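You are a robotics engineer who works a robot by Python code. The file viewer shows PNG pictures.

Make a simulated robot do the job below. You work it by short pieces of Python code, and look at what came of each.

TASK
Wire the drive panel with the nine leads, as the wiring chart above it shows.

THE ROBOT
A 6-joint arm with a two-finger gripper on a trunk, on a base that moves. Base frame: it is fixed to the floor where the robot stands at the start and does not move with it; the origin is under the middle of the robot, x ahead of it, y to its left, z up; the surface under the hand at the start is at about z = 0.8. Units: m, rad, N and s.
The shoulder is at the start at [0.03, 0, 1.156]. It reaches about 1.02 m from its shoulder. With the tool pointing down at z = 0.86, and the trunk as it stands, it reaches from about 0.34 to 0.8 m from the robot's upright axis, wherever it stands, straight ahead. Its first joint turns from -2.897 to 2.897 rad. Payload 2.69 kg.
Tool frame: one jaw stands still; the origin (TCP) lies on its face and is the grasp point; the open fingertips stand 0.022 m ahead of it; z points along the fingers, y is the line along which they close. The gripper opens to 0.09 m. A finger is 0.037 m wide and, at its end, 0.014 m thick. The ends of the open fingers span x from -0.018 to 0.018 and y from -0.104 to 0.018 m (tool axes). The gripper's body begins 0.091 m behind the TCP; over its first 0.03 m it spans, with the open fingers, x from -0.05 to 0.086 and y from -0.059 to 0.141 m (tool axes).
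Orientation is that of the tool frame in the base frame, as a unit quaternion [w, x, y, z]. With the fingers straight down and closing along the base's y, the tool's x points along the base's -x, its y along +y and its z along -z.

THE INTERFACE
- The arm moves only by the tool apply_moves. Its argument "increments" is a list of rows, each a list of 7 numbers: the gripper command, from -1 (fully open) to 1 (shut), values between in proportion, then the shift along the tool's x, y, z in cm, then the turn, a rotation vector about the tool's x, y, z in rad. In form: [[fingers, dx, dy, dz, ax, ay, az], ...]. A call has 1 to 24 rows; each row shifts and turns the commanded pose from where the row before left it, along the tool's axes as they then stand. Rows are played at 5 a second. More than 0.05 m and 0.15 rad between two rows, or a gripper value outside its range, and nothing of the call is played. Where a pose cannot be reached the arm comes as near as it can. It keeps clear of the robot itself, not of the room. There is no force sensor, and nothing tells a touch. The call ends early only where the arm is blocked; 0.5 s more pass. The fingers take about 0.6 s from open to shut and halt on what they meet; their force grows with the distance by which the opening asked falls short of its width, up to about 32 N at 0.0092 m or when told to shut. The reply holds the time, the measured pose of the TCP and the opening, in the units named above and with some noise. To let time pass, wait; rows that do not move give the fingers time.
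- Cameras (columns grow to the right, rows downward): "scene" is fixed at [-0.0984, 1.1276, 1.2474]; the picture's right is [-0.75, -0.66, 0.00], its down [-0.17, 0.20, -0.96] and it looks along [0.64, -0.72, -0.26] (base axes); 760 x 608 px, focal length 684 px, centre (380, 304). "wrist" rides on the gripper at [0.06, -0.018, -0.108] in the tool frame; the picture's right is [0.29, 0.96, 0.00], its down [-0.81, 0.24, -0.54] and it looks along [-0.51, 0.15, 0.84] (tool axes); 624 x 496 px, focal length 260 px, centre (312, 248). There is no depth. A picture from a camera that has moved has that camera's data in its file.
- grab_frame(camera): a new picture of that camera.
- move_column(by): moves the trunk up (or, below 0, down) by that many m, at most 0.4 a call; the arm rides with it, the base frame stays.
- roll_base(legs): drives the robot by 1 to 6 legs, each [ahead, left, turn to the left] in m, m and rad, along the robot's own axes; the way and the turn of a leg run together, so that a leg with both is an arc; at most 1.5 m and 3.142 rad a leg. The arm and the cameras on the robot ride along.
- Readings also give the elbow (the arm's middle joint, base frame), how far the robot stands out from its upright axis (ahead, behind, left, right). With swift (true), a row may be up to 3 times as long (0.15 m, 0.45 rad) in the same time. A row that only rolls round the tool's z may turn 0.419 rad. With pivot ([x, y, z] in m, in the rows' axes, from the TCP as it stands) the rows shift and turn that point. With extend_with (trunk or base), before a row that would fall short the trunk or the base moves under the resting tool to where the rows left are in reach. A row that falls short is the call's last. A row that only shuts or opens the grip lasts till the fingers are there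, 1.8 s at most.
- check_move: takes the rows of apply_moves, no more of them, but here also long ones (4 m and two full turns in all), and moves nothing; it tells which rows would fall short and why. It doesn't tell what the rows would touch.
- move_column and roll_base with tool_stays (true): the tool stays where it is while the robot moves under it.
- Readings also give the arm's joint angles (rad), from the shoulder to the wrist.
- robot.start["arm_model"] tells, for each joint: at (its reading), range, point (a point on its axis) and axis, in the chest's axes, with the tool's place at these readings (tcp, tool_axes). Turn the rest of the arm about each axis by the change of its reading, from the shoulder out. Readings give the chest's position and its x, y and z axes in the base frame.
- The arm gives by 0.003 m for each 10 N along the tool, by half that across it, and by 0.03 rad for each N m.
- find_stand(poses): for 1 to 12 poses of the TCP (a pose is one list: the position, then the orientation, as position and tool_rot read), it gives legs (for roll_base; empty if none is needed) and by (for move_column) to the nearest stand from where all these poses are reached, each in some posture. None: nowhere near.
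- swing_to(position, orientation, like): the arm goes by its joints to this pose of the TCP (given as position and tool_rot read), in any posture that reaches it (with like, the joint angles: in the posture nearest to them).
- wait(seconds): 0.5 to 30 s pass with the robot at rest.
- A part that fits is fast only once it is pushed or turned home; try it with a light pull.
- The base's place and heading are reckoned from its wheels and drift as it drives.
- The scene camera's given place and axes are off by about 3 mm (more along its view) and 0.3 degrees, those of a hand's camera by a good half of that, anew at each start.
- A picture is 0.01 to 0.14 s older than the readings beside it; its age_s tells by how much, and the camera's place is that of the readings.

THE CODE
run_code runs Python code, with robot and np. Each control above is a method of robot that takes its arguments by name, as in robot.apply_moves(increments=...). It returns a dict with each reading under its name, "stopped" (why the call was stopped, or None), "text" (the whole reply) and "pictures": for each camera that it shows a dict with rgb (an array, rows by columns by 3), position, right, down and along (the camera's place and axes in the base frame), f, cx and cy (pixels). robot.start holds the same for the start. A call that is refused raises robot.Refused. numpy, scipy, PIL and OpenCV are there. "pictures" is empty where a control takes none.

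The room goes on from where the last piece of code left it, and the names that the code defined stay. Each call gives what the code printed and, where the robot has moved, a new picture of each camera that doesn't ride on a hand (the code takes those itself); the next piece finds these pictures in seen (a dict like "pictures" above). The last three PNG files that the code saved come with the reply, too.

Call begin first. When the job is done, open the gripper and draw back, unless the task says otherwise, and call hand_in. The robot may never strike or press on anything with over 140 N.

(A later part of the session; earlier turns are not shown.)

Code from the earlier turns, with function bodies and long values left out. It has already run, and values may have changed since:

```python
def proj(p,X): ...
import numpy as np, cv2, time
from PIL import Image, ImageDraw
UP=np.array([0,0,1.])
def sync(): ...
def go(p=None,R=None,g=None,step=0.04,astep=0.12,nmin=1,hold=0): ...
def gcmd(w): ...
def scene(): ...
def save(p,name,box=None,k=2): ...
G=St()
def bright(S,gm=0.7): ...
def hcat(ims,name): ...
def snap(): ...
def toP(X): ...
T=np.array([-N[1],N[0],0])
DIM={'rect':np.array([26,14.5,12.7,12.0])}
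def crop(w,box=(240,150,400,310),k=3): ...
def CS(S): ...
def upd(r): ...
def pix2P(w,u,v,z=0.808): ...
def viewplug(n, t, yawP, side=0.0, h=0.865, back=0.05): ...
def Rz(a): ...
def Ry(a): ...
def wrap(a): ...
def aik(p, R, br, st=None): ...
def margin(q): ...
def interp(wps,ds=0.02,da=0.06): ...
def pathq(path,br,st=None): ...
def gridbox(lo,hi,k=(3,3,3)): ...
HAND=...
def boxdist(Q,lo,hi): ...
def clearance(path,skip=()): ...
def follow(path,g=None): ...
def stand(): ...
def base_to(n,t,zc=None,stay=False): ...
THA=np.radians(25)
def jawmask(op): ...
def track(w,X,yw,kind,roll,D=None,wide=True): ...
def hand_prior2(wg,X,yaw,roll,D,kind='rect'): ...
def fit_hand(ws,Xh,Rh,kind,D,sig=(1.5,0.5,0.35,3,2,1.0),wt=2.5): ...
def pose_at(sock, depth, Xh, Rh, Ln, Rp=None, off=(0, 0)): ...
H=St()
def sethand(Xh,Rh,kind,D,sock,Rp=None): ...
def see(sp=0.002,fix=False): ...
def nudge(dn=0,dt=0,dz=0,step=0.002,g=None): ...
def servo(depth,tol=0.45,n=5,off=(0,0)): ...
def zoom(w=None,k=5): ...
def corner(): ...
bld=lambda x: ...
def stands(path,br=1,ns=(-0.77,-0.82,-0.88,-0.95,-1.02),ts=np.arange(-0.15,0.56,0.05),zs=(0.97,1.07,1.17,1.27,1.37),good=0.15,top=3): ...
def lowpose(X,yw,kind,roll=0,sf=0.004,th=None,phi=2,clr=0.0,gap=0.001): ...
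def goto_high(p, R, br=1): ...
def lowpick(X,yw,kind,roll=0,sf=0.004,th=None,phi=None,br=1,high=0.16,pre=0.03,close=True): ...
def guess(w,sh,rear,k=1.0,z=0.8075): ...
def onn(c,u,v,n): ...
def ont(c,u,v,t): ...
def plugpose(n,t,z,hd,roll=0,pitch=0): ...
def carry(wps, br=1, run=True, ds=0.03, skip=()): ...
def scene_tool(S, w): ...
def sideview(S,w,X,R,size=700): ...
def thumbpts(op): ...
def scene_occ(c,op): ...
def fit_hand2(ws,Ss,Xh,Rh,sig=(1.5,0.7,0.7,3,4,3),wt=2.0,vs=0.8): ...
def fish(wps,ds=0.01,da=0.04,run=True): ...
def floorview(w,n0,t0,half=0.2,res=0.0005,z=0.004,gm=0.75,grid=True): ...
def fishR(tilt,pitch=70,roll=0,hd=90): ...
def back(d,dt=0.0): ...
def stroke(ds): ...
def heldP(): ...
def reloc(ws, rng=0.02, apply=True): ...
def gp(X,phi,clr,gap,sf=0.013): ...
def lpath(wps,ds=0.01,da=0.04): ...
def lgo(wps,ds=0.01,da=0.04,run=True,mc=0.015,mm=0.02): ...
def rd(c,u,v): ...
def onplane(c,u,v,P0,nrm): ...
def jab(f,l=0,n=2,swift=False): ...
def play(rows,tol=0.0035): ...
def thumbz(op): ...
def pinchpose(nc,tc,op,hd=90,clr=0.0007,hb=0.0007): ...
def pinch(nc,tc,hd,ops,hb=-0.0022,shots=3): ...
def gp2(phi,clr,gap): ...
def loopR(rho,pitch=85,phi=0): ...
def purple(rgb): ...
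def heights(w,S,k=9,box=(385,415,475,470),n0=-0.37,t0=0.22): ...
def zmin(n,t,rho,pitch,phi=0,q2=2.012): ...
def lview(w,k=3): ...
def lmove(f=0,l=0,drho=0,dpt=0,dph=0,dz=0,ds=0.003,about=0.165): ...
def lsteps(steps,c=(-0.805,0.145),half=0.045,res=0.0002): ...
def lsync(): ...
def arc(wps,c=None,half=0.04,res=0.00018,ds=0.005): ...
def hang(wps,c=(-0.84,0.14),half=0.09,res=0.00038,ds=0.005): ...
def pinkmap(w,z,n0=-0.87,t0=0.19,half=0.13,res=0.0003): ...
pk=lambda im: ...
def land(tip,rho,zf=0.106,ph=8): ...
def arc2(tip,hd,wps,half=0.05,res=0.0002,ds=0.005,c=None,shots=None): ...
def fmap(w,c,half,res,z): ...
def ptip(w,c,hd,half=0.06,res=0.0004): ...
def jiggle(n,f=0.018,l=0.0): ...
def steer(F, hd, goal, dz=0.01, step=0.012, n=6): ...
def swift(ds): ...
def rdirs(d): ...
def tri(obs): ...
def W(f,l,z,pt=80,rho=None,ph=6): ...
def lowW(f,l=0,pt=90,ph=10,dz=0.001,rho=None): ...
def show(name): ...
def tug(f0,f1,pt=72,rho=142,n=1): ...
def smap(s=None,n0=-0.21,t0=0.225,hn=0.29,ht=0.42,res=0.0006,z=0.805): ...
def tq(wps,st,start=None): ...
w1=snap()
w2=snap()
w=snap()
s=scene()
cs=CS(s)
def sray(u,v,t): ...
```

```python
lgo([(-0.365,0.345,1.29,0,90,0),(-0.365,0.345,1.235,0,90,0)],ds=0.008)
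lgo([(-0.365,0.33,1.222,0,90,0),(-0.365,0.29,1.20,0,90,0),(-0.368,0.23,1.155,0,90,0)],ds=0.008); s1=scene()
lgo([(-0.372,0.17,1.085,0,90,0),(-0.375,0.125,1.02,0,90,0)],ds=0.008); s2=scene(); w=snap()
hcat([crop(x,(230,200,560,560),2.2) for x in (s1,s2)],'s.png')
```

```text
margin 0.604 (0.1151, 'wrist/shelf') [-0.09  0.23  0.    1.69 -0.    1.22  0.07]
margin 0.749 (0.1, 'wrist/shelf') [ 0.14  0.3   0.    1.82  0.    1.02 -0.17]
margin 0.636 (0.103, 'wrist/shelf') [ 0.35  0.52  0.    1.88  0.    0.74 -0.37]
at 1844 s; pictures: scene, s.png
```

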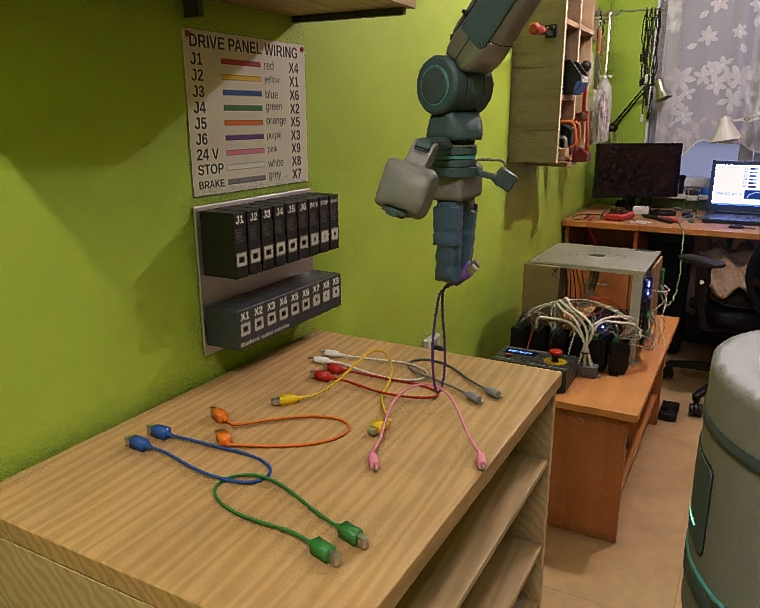

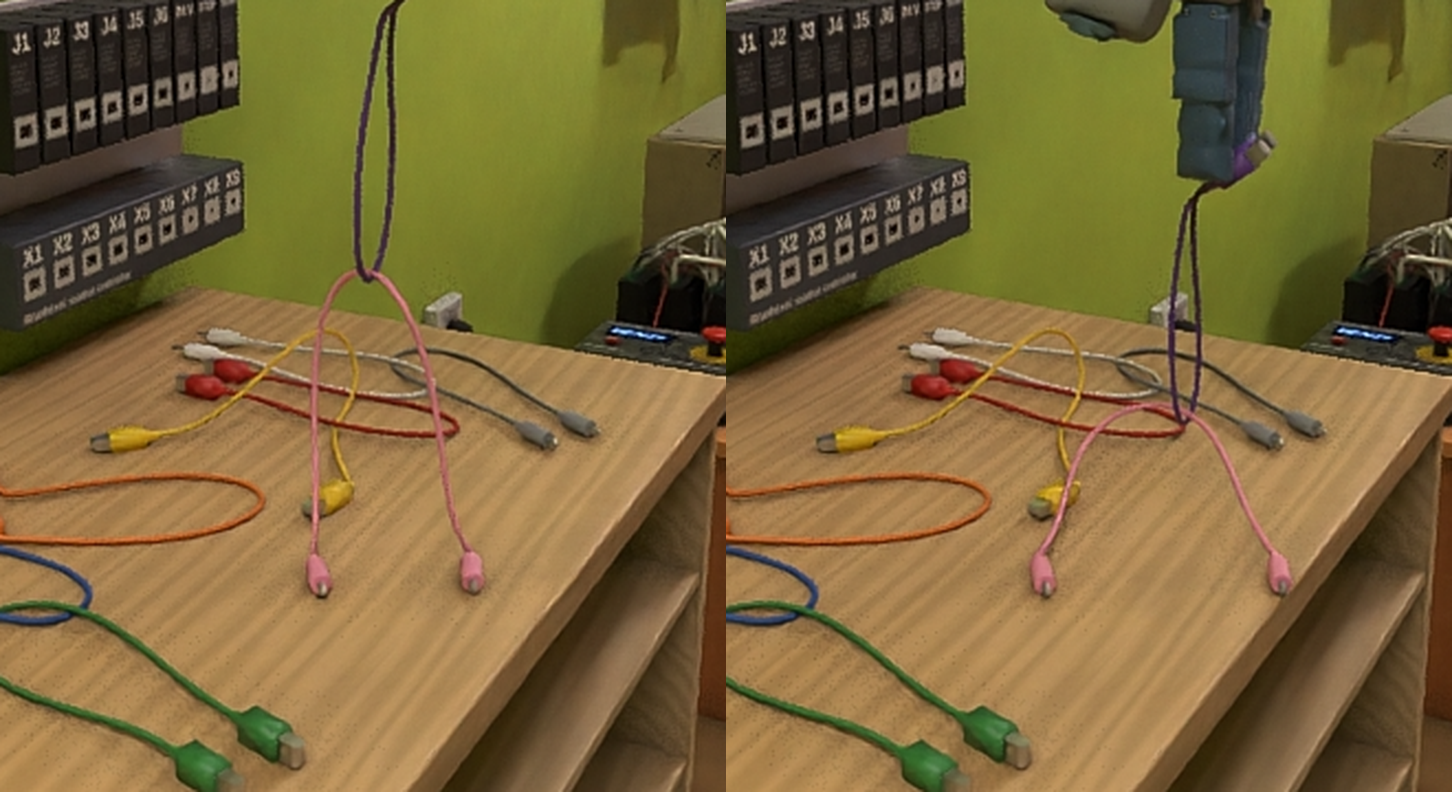

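```python
lgo([(-0.36,0.14,1.06,0,90,0),(-0.335,0.20,1.14,0,90,0),(-0.32,0.27,1.205,0,90,0),(-0.32,0.32,1.235,0,90,0)],ds=0.008); s1=scene()
crop(s1,(230,150,560,560),2.2).save('s.png')
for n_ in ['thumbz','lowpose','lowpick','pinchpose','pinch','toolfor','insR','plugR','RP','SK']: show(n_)
for k,v in HAND.items(): print(k,v.min(0).round(3),v.max(0).round(3))
```

```text
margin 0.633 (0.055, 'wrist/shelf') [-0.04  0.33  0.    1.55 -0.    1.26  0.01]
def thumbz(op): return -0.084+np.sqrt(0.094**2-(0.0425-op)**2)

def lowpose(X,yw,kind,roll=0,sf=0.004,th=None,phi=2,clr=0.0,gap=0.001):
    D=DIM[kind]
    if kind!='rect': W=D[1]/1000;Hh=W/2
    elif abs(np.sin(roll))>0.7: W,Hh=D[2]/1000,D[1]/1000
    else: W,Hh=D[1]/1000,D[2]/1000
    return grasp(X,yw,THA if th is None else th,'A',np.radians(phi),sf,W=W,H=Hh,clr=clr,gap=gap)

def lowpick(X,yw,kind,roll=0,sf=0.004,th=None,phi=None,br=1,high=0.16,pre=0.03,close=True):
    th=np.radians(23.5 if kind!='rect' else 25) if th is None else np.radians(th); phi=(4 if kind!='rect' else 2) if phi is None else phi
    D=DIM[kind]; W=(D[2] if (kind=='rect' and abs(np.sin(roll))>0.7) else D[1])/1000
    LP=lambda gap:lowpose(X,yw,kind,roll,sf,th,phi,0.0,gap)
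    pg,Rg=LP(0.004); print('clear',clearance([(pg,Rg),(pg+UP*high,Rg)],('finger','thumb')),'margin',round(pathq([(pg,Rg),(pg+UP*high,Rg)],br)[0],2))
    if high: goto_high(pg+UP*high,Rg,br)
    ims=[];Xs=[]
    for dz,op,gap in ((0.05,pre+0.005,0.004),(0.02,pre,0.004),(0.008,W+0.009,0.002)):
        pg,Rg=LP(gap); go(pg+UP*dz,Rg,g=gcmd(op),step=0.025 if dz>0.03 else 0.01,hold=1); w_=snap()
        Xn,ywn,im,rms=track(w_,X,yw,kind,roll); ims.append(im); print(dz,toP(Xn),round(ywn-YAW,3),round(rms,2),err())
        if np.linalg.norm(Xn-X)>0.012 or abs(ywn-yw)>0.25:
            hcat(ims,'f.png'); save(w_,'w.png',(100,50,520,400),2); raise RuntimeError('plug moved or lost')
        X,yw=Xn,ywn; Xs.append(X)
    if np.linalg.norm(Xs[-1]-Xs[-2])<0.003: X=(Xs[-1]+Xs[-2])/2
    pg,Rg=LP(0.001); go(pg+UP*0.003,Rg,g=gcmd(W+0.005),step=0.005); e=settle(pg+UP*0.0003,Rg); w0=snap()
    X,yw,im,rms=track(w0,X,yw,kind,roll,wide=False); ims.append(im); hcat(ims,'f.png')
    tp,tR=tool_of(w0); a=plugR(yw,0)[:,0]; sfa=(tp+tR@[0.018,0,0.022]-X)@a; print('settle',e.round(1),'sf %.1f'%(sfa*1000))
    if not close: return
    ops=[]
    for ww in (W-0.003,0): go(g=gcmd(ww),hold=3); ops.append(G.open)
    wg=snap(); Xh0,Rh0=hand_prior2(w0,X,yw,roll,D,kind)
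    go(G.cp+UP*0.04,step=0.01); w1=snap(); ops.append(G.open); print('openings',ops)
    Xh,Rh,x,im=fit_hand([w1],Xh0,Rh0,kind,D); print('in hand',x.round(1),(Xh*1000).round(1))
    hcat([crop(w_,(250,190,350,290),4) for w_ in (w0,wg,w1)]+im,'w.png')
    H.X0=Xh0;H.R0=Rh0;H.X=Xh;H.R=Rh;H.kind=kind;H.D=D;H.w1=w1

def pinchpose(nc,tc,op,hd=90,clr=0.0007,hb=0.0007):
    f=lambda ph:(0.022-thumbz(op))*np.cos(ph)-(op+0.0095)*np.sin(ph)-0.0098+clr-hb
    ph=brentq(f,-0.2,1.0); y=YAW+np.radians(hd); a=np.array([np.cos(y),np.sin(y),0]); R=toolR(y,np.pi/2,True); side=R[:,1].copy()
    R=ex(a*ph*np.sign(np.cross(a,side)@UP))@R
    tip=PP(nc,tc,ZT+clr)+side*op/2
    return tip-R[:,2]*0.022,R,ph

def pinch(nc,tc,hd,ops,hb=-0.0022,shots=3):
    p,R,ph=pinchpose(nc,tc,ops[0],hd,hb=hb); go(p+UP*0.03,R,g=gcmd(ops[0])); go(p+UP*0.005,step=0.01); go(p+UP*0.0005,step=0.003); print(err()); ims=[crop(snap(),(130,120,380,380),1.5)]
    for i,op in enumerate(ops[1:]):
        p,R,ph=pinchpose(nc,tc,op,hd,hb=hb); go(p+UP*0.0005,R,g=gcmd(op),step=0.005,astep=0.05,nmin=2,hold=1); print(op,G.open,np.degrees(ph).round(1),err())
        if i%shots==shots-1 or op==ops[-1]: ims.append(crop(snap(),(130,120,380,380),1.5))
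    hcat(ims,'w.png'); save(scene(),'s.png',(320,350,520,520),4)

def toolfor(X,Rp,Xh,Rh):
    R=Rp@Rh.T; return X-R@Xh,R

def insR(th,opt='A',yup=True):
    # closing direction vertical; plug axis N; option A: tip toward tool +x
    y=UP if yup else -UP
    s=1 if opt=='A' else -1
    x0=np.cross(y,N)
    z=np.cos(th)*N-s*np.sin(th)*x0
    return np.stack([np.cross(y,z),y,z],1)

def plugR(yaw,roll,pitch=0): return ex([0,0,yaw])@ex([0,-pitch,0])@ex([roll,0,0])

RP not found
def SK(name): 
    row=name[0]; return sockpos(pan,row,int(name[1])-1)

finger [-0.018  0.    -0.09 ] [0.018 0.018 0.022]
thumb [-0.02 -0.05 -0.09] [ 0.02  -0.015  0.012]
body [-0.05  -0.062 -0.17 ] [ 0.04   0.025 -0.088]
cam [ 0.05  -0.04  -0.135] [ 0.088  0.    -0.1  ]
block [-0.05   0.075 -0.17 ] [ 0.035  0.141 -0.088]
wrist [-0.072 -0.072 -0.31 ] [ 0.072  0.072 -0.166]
at 1856 s; pictures: scene, s.png
```

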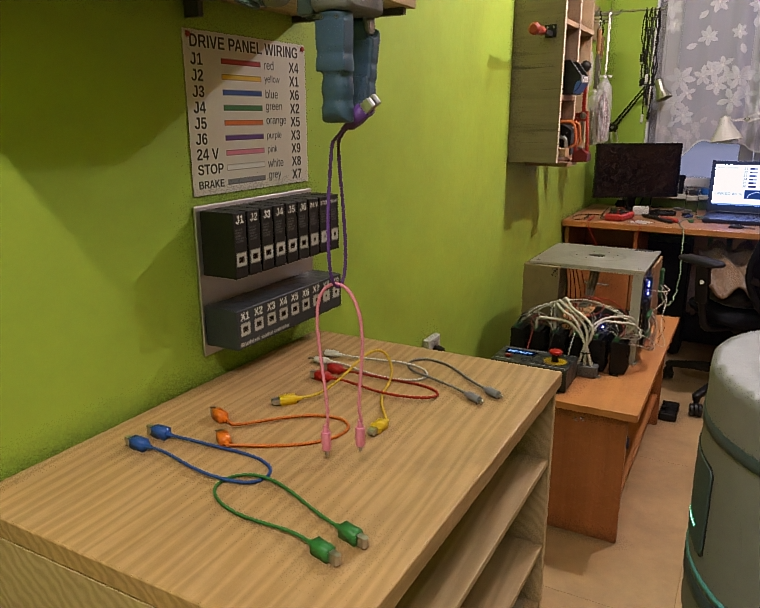

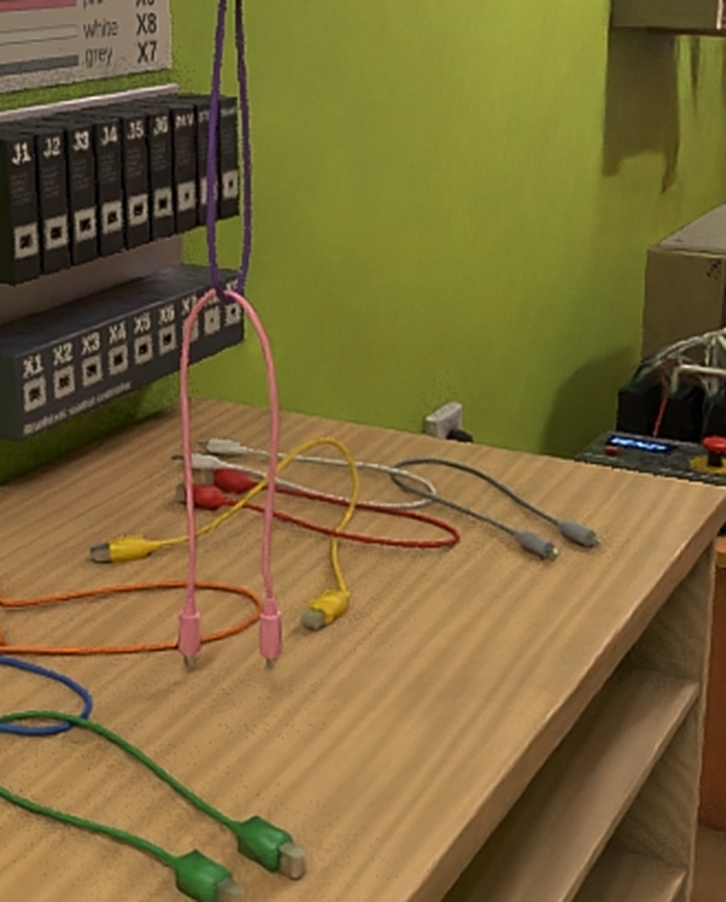

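```python
lgo([(-0.325,0.345,1.235,0,90,0),(-0.325,0.345,1.222,0,90,0)],ds=0.008)
lgo([(-0.325,0.33,1.214,0,90,0),(-0.328,0.28,1.19,0,90,0),(-0.335,0.21,1.145,0,90,0)],ds=0.01); s1=scene()
lgo([(-0.345,0.15,1.075,0,90,0),(-0.35,0.10,1.0,0,90,0),(-0.35,0.095,0.985,0,90,0)],ds=0.014); s2=scene(); w=snap()
hcat([crop(x,(230,200,560,560),2.2) for x in (s1,s2)],'s.png'); smap(s2).save('m.png')
```

```text
margin 0.748 (0.0636, 'wrist/shelf') [-0.08  0.33  0.    1.59 -0.    1.22  0.06]
margin 0.782 (0.0625, 'wrist/shelf') [ 0.18  0.39  0.    1.71  0.    1.04 -0.2 ]
margin 0.623 (0.07, 'wrist/shelf') [ 0.38  0.65  0.    1.77  0.    0.72 -0.41]
at 1870 s; pictures: scene, s.png, m.png
```

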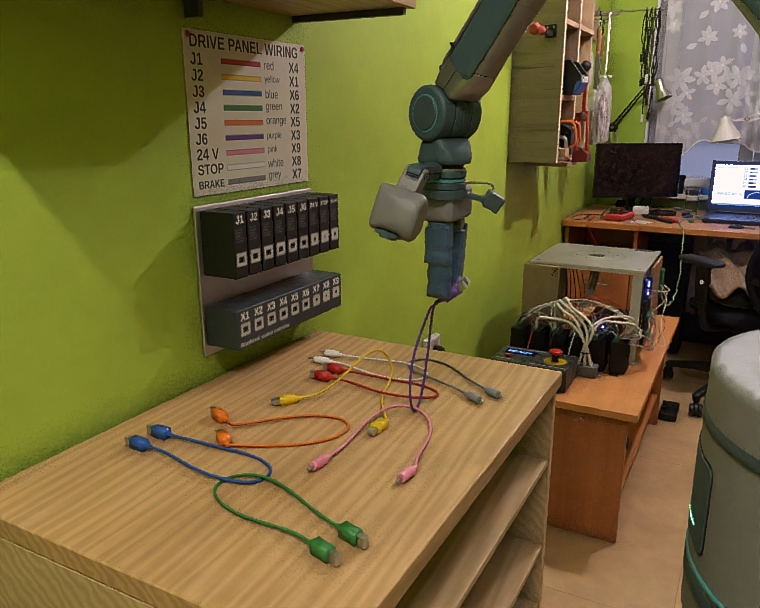

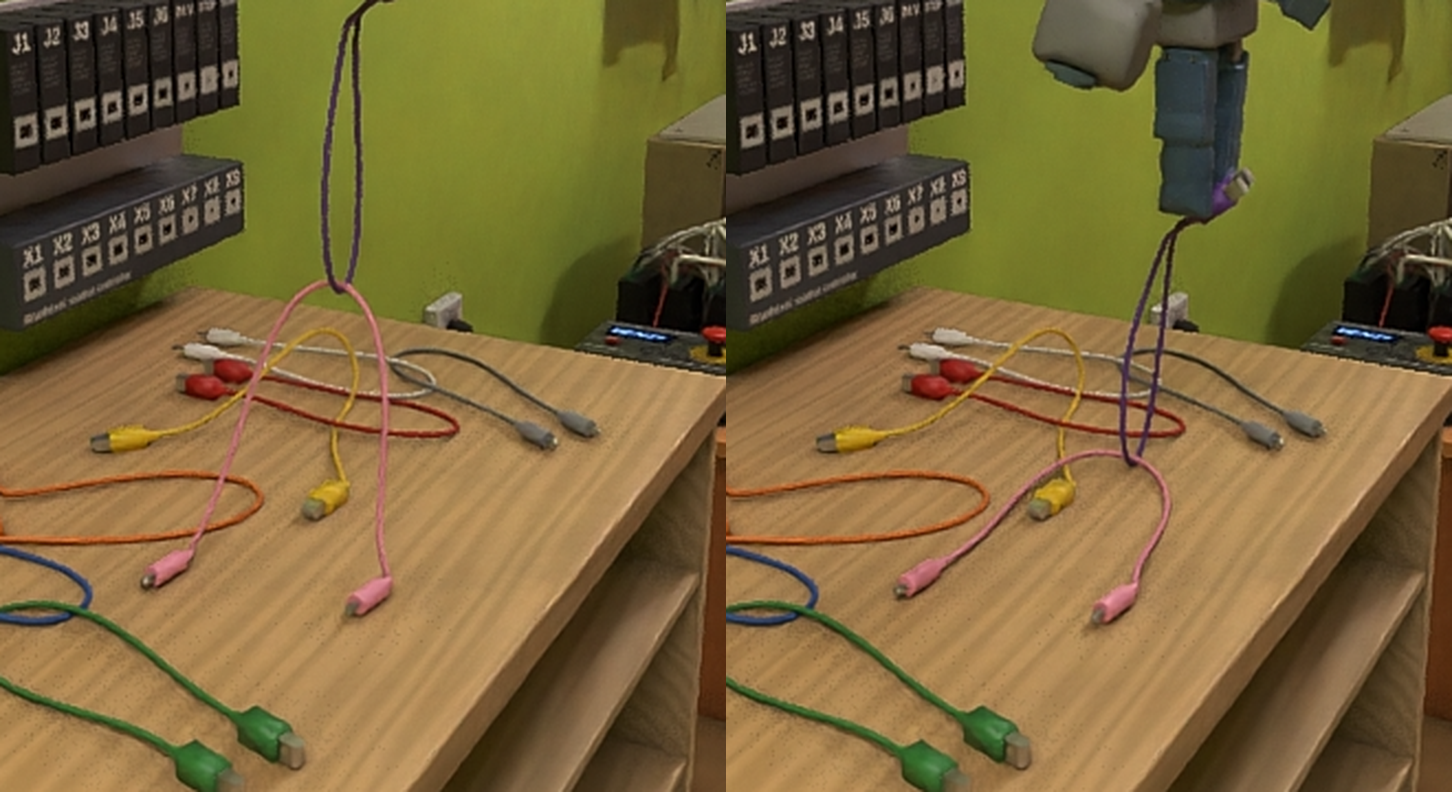

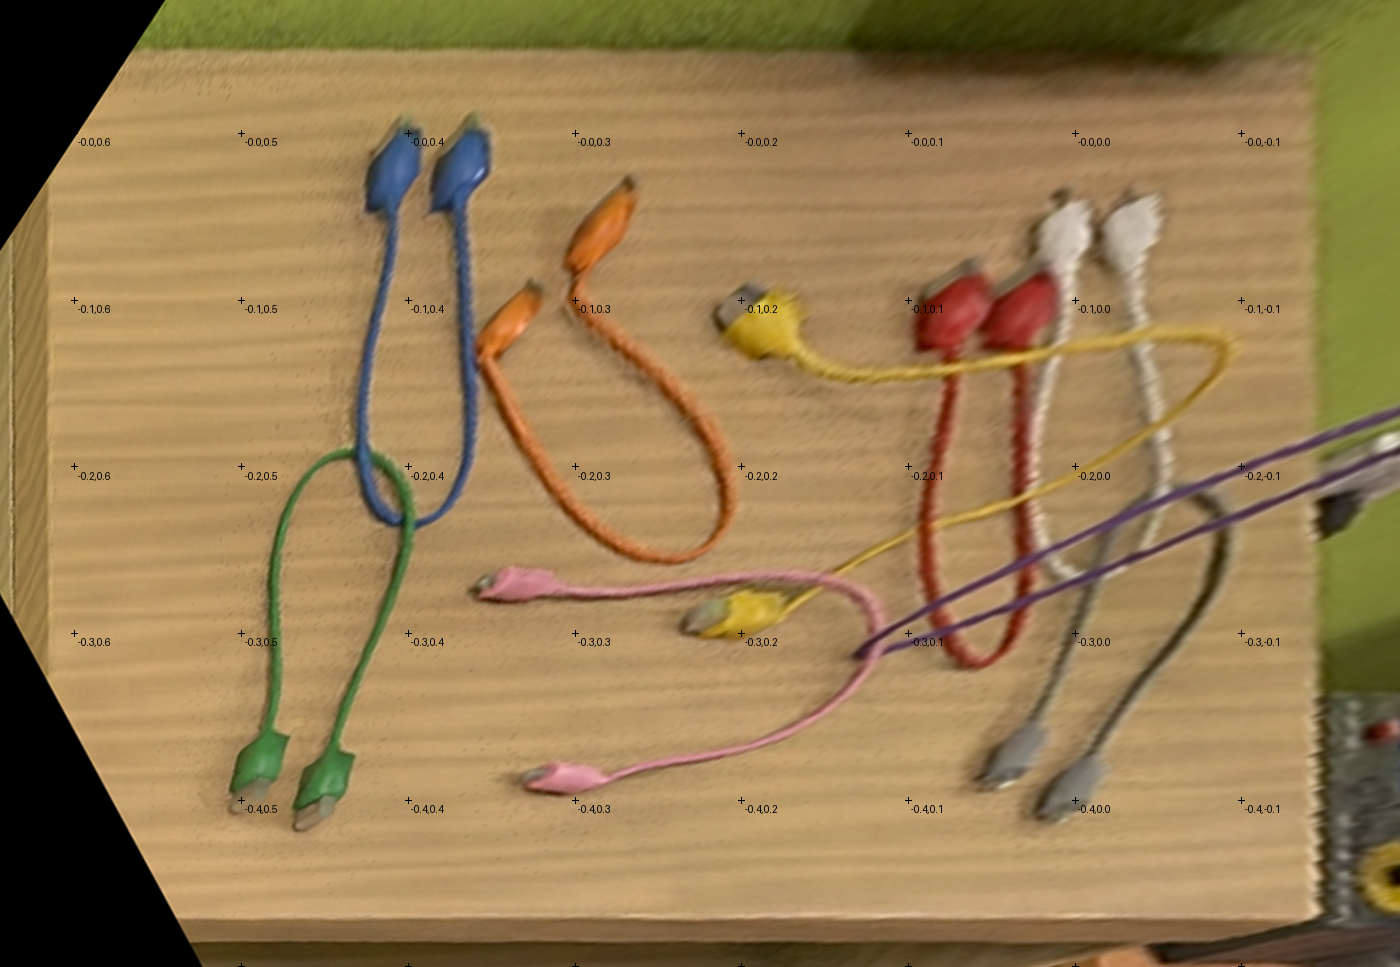

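```python
ims=[]
for wp in [(-0.375,0.135,0.97,-10,85,0),(-0.405,0.20,0.945,-45,80,0),(-0.40,0.27,0.93,-75,80,0),(-0.395,0.33,0.925,-88,80,0)]:
    lgo([wp],ds=0.01,da=0.06); s=scene(); ims.append(crop(s,(270,290,500,520),2.1))
hcat(ims,'s.png'); w=snap(); save(w,'w.png',(150,100,450,400),3)
```

```text
margin 0.619 (0.1405, 'wrist/shelf') [ 0.32  0.65  0.    1.83 -0.02  0.75 -0.15]
margin 0.623 (0.1423, 'finger/table') [0.27 0.66 0.   1.91 0.12 0.72 0.39]
margin 0.484 (0.1273, 'finger/table') [0.18 0.65 0.   2.   0.29 0.58 0.86]
margin 0.404 (0.1223, 'finger/table') [0.07 0.65 0.   2.04 0.36 0.5  1.12]
at 1885 s; pictures: scene, s.png, w.png
```

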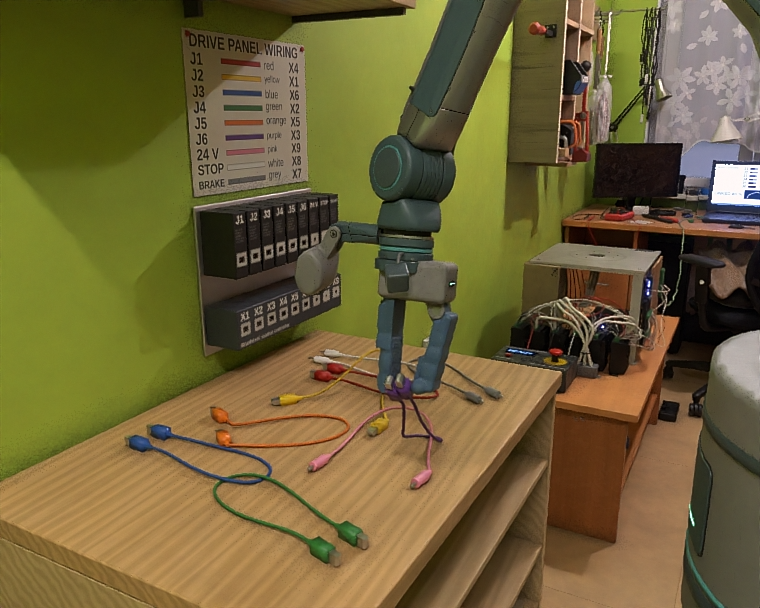

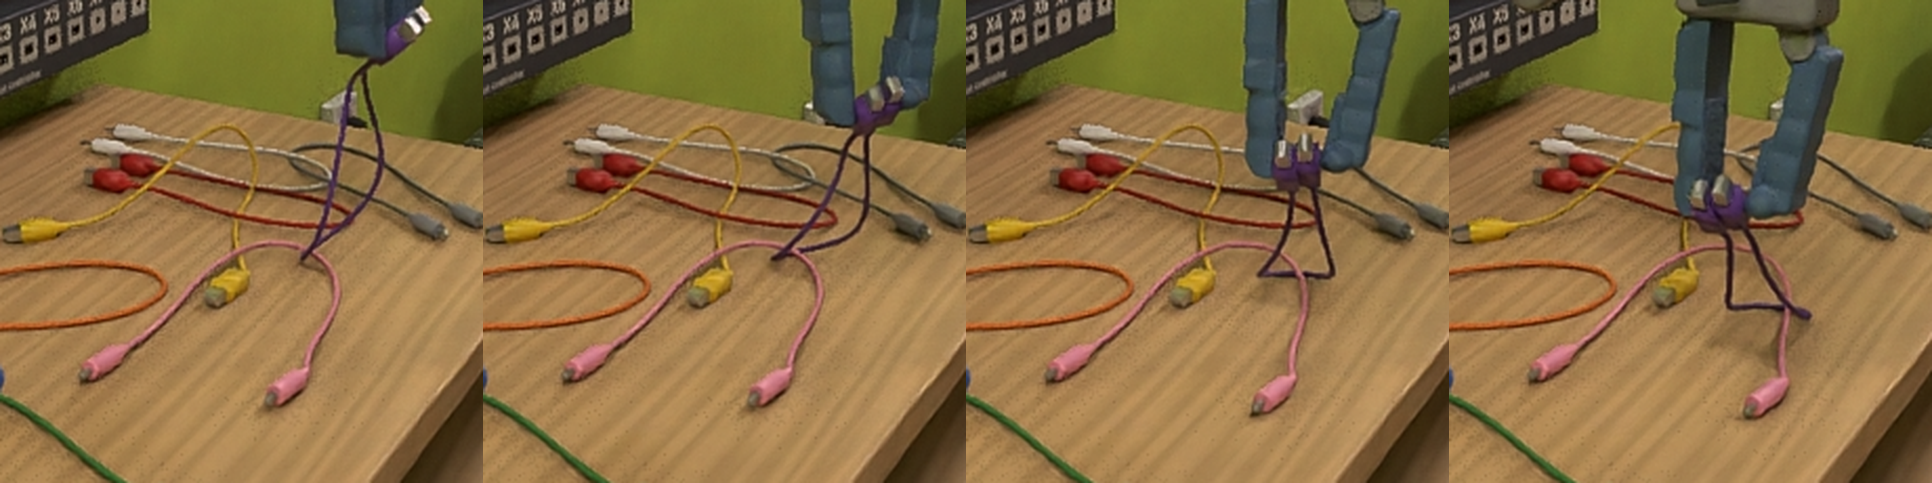

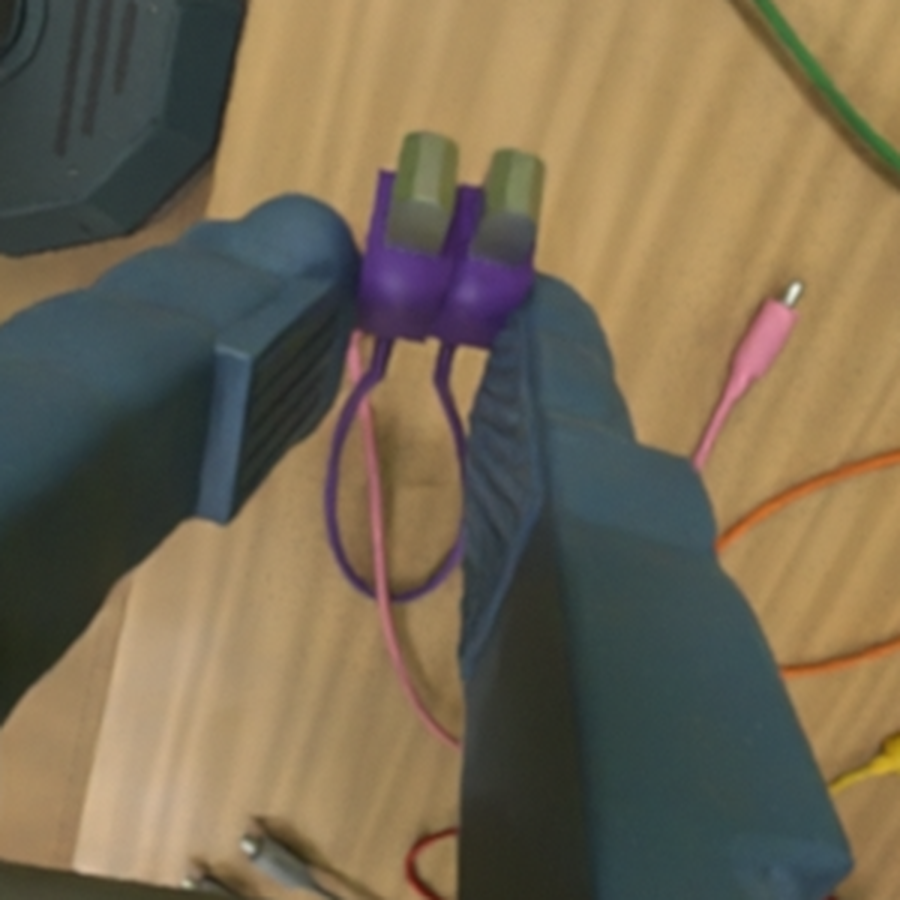

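```python
ims=[]
for wp in [(-0.375,0.37,0.91,-95,80,0),(-0.36,0.41,0.905,-100,80,0),(-0.35,0.445,0.905,-102,80,0),(-0.342,0.47,0.905,-102,80,0)]:
    lgo([wp],ds=0.012,da=0.06); s=scene(); ims.append(crop(s,(270,330,500,560),2.1))
hcat(ims,'s.png'); w=snap(); save(w,'w.png',(150,100,450,400),3)
```

```text
margin 0.365 (0.1073, 'finger/table') [-0.01  0.69  0.    2.    0.4   0.46  1.29]
margin 0.349 (0.1023, 'finger/table') [-0.09  0.72  0.    1.96  0.4   0.45  1.46]
margin 0.347 (0.1023, 'finger/table') [-0.16  0.73  0.    1.92  0.38  0.45  1.57]
margin 0.351 (0.1023, 'finger/table') [-0.2   0.75  0.    1.88  0.37  0.46  1.64]
at 1896 s; pictures: scene, s.png, w.png
```

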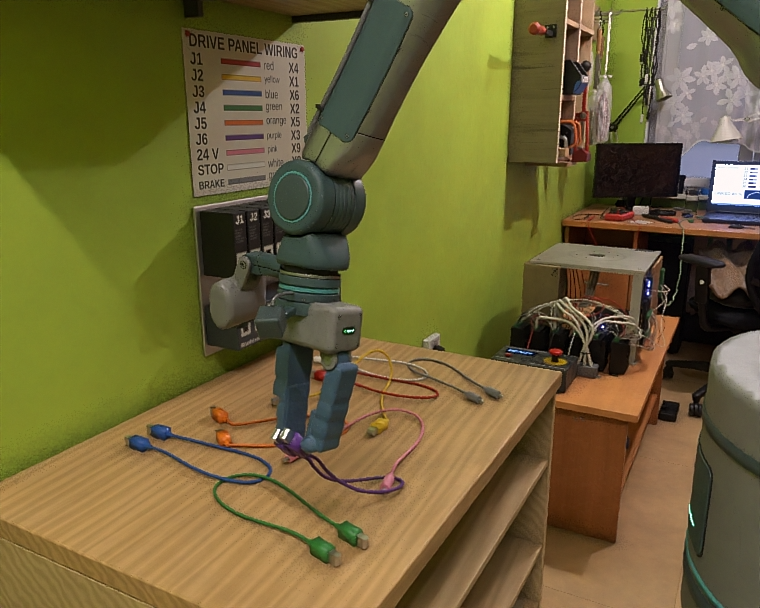

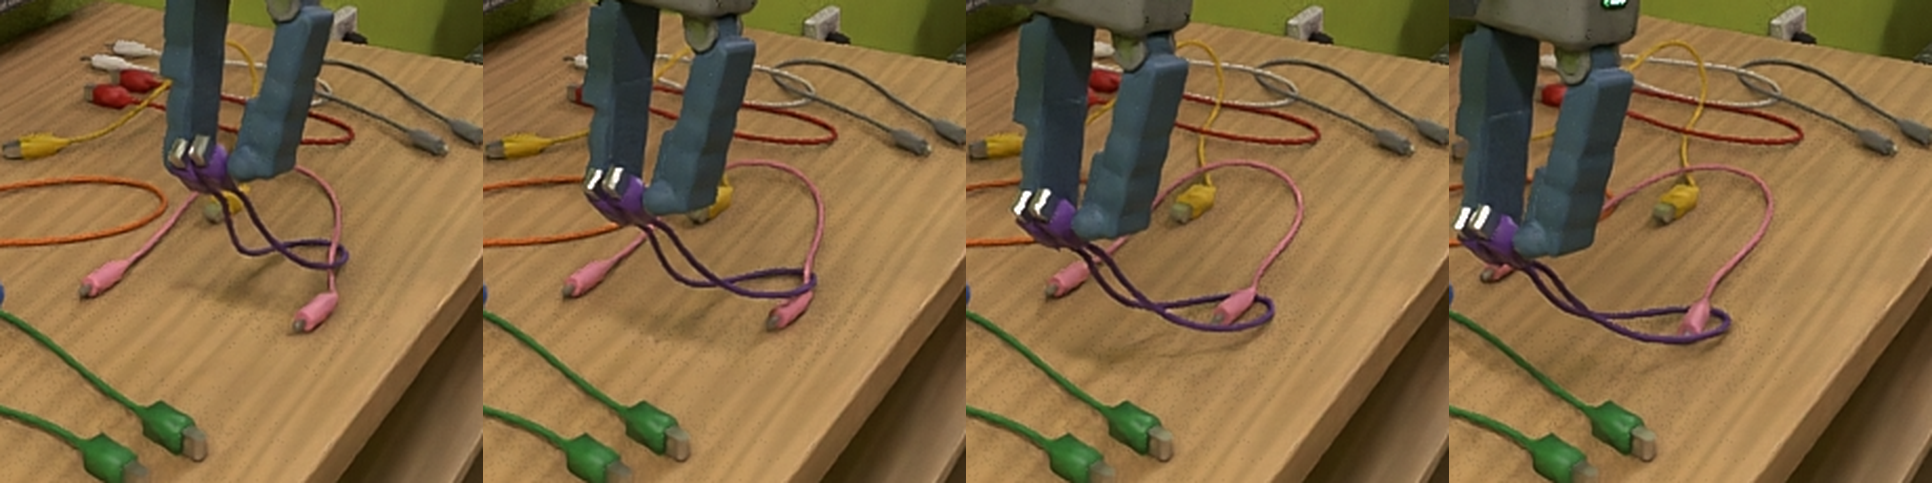

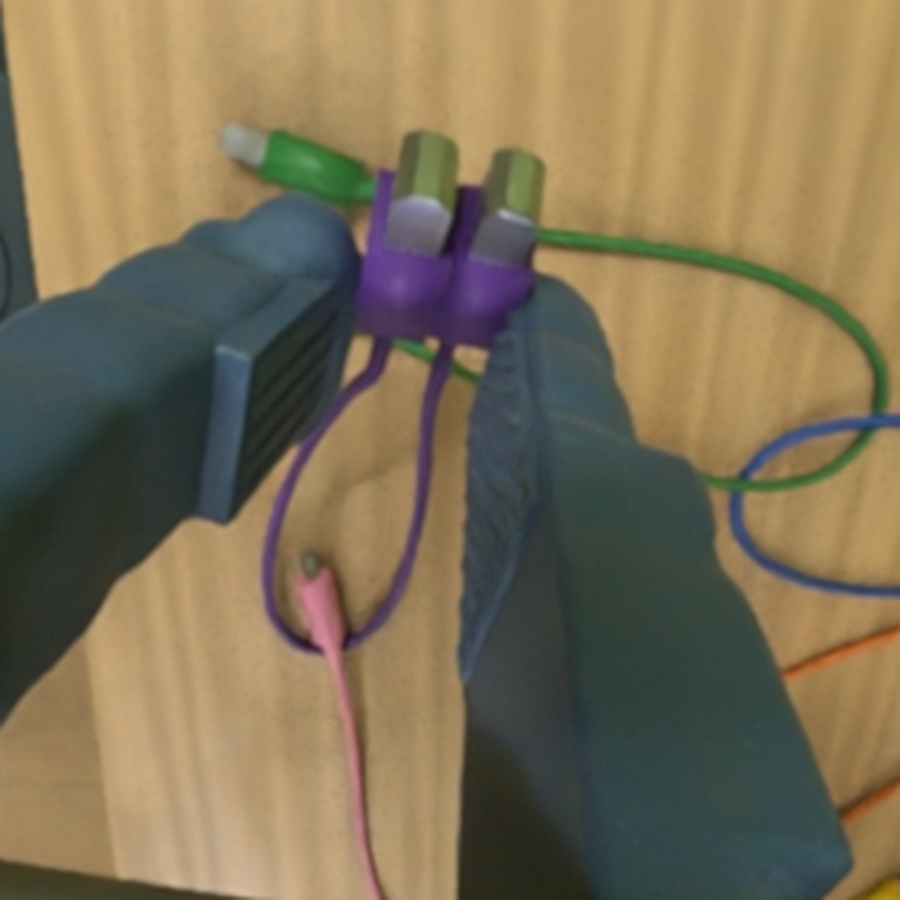

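```python
lgo([(-0.338,0.48,0.885,-104,90,0),(-0.33,0.495,0.85,-105,105,0)],ds=0.008,da=0.05)
lgo([(-0.328,0.503,0.826,-105,118,0)],ds=0.006,da=0.05,mc=0.008); s1=scene()
go(g=gcmd(0.033),hold=3); go(G.cp+UP*0.03,step=0.01); s2=scene(); go(G.cp+UP*0.12); w=snap()
hcat([crop(x,(190,380,480,600),2.6) for x in (s1,s2)],'s.png'); smap().save('m.png')
```

```text
margin 0.365 (0.047, 'finger/table') [-0.42  0.98  0.    1.58 -0.3   0.77  2.46]
margin 0.404 (0.0197, 'finger/table') [-0.49  1.14  0.    1.37 -0.42  1.02  2.6 ]
at 1906 s; pictures: scene, s.png, m.png
```

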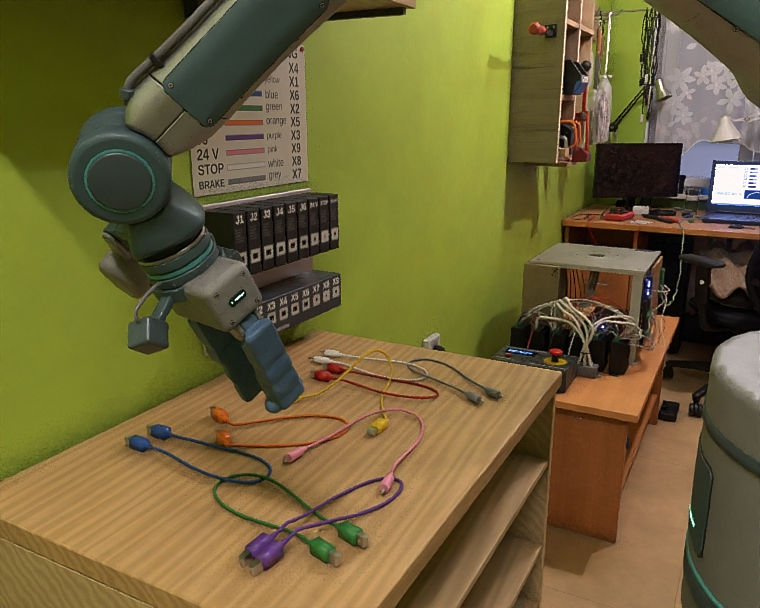

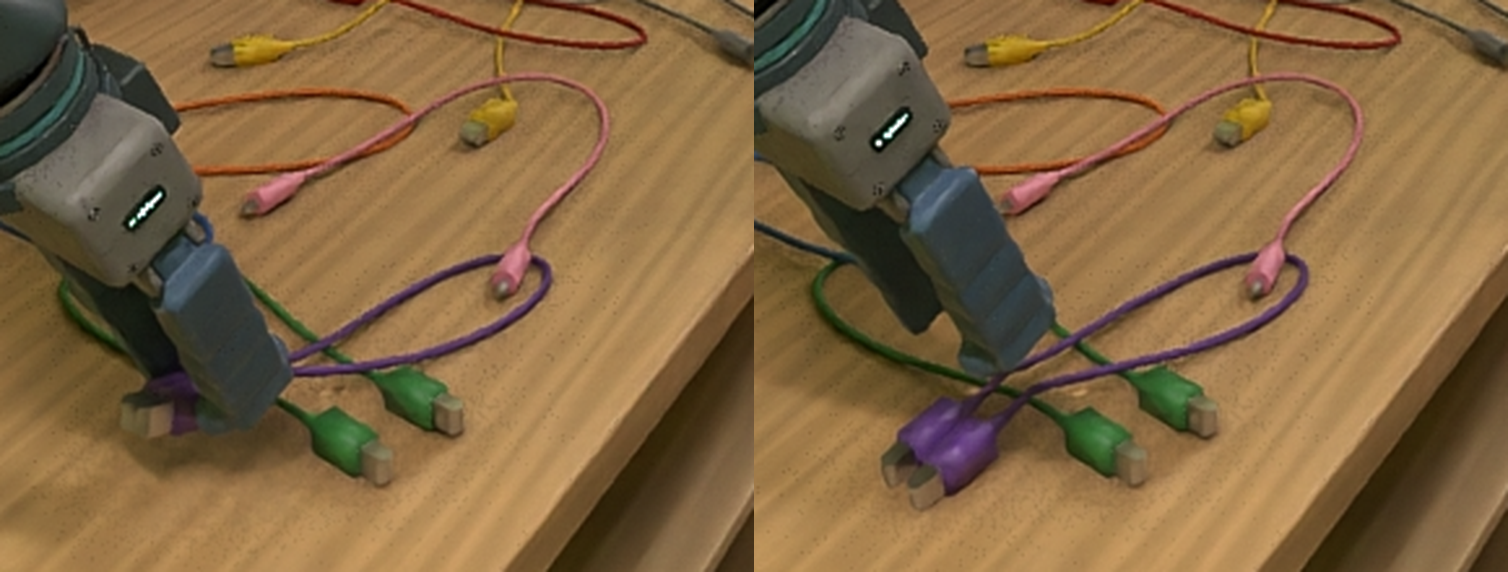

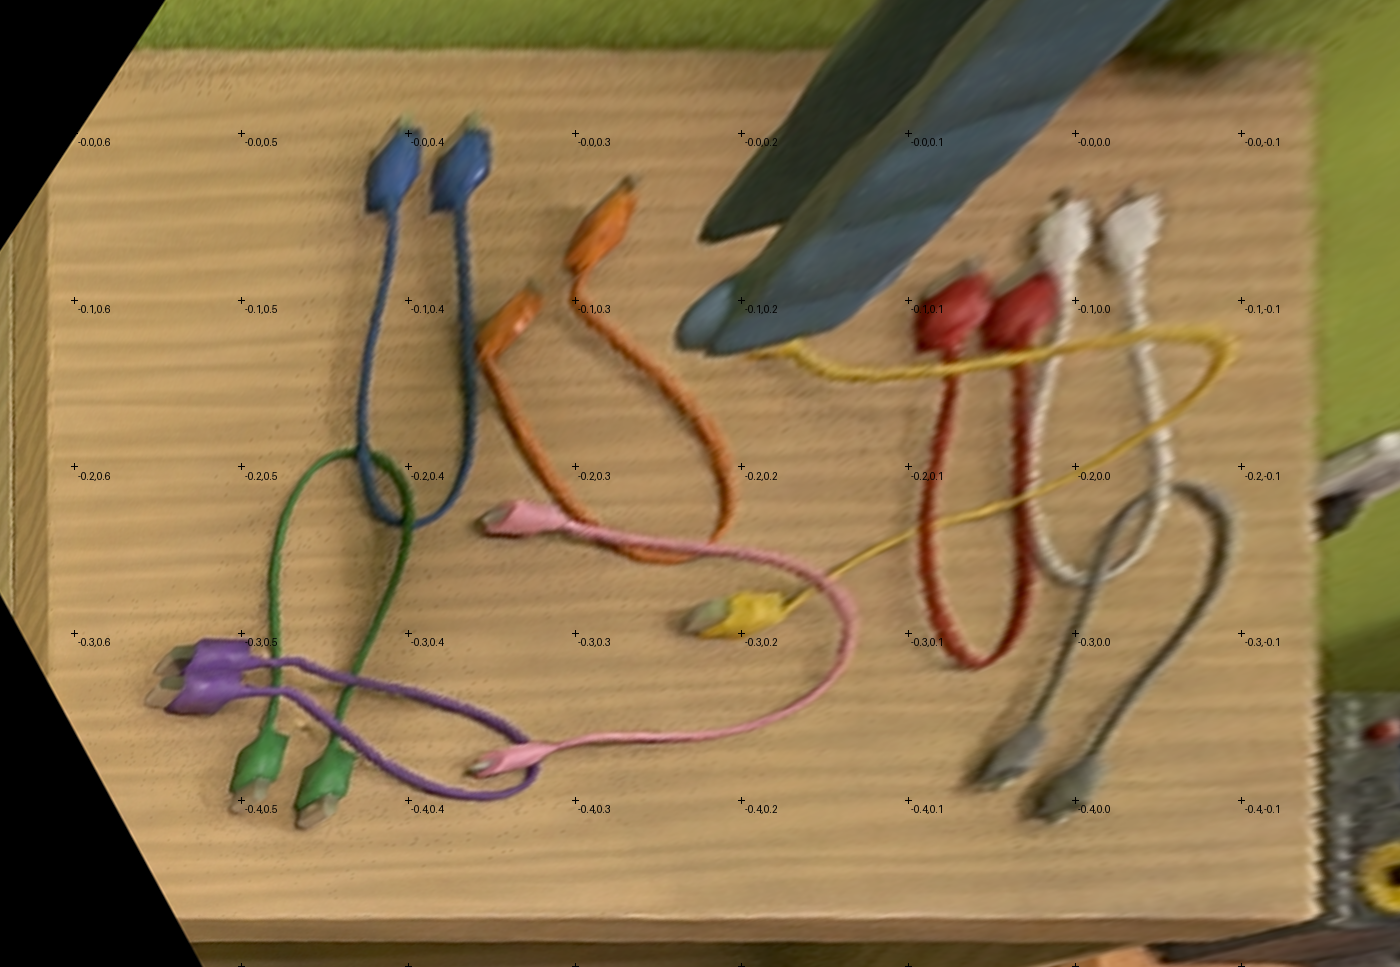

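```python
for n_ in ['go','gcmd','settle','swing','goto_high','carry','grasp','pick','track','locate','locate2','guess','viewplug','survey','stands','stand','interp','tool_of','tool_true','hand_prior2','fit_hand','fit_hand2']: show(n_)
print(DIM,np.degrees(THA))
```

```text
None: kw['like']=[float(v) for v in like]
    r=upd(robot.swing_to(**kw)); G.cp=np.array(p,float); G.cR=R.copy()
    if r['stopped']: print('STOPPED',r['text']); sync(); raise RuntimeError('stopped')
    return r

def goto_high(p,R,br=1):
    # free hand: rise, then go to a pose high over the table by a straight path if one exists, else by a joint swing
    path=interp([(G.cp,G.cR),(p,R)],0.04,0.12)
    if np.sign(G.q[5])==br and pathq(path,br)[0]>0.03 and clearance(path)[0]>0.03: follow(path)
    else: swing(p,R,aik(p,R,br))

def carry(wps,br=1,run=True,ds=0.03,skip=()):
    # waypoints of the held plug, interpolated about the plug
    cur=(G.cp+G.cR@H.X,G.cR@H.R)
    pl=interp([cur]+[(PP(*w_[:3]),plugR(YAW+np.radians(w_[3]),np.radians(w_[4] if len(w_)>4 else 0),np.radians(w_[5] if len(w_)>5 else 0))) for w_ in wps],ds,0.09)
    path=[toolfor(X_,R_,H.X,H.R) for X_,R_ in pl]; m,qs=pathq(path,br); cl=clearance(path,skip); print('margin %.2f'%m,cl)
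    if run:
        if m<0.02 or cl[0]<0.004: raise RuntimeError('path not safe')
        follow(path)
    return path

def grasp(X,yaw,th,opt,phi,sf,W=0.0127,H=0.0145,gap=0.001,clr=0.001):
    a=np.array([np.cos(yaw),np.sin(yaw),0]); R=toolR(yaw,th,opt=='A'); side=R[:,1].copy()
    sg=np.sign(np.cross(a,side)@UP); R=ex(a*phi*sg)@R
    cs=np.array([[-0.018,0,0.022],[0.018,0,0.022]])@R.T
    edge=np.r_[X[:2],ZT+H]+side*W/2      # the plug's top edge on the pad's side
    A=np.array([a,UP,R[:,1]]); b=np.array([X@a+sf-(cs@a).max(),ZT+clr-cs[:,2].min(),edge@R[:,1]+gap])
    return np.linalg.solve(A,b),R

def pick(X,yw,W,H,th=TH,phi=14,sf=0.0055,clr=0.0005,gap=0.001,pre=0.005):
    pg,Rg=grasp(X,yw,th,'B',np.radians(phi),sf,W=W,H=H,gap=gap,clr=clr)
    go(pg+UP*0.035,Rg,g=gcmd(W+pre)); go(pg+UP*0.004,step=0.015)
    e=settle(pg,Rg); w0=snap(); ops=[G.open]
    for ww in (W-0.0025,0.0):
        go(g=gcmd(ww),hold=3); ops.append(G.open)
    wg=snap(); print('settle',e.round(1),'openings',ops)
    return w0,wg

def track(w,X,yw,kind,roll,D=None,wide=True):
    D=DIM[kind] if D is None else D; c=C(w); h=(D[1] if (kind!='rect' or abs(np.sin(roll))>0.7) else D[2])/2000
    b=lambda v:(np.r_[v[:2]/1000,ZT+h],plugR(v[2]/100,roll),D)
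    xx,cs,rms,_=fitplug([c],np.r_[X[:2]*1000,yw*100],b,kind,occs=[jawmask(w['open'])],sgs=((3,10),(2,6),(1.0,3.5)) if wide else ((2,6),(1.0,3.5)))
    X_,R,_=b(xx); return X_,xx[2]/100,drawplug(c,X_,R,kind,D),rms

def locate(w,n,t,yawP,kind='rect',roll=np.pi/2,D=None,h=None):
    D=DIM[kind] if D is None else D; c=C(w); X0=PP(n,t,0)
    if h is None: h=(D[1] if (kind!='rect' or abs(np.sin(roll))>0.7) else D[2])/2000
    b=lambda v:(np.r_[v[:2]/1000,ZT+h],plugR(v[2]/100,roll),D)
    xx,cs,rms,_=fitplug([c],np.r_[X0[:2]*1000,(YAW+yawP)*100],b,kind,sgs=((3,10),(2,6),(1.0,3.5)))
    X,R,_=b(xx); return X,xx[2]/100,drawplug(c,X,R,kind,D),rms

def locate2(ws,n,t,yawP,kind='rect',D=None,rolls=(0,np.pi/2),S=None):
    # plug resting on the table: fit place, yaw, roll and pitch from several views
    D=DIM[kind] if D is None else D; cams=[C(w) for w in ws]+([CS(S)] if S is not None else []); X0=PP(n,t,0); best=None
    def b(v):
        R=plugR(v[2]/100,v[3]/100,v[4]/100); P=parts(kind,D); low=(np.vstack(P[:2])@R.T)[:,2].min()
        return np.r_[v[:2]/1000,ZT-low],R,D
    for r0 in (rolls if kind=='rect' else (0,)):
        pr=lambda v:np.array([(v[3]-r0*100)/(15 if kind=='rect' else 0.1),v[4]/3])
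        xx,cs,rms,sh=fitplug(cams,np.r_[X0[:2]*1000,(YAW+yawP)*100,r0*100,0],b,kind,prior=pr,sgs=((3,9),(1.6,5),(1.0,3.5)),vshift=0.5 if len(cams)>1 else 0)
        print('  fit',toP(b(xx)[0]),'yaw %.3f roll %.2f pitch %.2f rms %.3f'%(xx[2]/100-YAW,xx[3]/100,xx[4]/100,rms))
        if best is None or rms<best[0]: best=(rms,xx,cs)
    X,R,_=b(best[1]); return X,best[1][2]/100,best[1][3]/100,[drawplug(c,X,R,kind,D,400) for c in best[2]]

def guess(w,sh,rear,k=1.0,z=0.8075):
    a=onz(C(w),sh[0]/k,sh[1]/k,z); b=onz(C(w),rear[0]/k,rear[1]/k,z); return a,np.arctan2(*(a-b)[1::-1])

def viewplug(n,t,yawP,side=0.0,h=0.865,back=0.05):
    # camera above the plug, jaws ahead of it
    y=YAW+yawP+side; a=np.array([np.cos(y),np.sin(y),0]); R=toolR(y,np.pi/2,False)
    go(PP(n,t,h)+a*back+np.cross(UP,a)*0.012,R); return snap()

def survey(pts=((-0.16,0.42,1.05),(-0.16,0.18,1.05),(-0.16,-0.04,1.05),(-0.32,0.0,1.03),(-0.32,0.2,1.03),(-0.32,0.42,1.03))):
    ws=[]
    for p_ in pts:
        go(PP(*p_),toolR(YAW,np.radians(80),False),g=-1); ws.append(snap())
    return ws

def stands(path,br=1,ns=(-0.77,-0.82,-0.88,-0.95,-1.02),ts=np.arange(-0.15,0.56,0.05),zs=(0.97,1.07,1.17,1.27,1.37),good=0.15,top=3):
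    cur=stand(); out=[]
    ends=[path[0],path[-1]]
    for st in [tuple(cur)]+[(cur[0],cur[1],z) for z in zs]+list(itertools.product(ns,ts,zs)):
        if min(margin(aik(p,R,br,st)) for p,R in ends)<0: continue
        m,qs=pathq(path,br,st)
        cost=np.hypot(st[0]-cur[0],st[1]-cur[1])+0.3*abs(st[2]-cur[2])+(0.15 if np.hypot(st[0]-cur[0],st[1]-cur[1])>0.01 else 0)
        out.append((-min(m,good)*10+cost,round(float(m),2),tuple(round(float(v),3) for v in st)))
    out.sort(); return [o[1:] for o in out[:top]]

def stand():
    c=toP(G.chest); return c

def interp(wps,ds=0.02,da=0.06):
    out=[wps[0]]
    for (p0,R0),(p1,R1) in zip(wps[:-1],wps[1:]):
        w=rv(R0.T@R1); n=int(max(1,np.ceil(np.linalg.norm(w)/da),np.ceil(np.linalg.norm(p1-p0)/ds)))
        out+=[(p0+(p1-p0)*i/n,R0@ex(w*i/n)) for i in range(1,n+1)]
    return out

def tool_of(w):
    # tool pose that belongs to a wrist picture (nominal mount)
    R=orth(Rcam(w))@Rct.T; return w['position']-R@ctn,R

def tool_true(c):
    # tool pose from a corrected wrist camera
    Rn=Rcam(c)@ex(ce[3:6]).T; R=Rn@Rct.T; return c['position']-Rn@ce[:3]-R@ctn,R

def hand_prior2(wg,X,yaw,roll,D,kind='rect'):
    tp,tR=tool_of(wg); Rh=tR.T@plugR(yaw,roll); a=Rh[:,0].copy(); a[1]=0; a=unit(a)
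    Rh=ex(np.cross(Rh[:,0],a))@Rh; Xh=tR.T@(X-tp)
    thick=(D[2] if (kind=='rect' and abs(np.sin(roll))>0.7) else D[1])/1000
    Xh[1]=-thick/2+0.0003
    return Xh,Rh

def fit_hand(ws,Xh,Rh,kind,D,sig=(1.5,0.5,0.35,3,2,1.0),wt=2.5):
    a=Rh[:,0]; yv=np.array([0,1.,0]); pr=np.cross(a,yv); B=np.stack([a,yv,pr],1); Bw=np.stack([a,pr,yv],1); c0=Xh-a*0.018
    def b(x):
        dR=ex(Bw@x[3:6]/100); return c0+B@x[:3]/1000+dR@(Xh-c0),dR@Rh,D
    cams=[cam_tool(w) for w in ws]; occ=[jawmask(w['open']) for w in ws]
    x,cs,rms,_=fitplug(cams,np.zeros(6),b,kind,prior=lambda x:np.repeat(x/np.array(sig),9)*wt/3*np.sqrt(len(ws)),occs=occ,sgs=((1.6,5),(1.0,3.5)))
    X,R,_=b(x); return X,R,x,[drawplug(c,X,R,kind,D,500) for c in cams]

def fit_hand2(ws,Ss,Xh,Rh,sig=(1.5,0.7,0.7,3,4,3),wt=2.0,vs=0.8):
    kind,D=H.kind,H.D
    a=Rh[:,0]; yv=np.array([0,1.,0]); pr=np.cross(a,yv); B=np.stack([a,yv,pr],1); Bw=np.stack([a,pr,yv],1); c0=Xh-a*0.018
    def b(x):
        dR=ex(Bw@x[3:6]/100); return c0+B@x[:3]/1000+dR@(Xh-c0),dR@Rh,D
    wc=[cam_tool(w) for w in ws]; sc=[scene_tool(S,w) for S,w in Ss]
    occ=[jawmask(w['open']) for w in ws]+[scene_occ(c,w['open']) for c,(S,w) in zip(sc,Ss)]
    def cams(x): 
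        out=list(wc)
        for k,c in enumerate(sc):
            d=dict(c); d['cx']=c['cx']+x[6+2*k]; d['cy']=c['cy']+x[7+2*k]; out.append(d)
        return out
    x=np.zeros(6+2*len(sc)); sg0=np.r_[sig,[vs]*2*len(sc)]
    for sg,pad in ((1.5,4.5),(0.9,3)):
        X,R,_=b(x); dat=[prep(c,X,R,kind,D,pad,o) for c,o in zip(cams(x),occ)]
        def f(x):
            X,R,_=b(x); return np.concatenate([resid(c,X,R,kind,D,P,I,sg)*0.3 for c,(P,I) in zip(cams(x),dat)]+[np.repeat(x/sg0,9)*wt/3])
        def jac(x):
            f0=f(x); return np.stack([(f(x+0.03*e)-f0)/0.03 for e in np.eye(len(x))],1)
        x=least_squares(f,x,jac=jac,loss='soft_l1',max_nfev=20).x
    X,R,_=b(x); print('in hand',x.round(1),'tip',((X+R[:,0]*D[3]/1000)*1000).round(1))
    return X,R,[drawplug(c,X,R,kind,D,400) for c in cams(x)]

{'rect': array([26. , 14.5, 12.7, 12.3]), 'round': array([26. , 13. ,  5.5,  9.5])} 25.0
at 1906 s; pictures: none, as the robot has not moved
```

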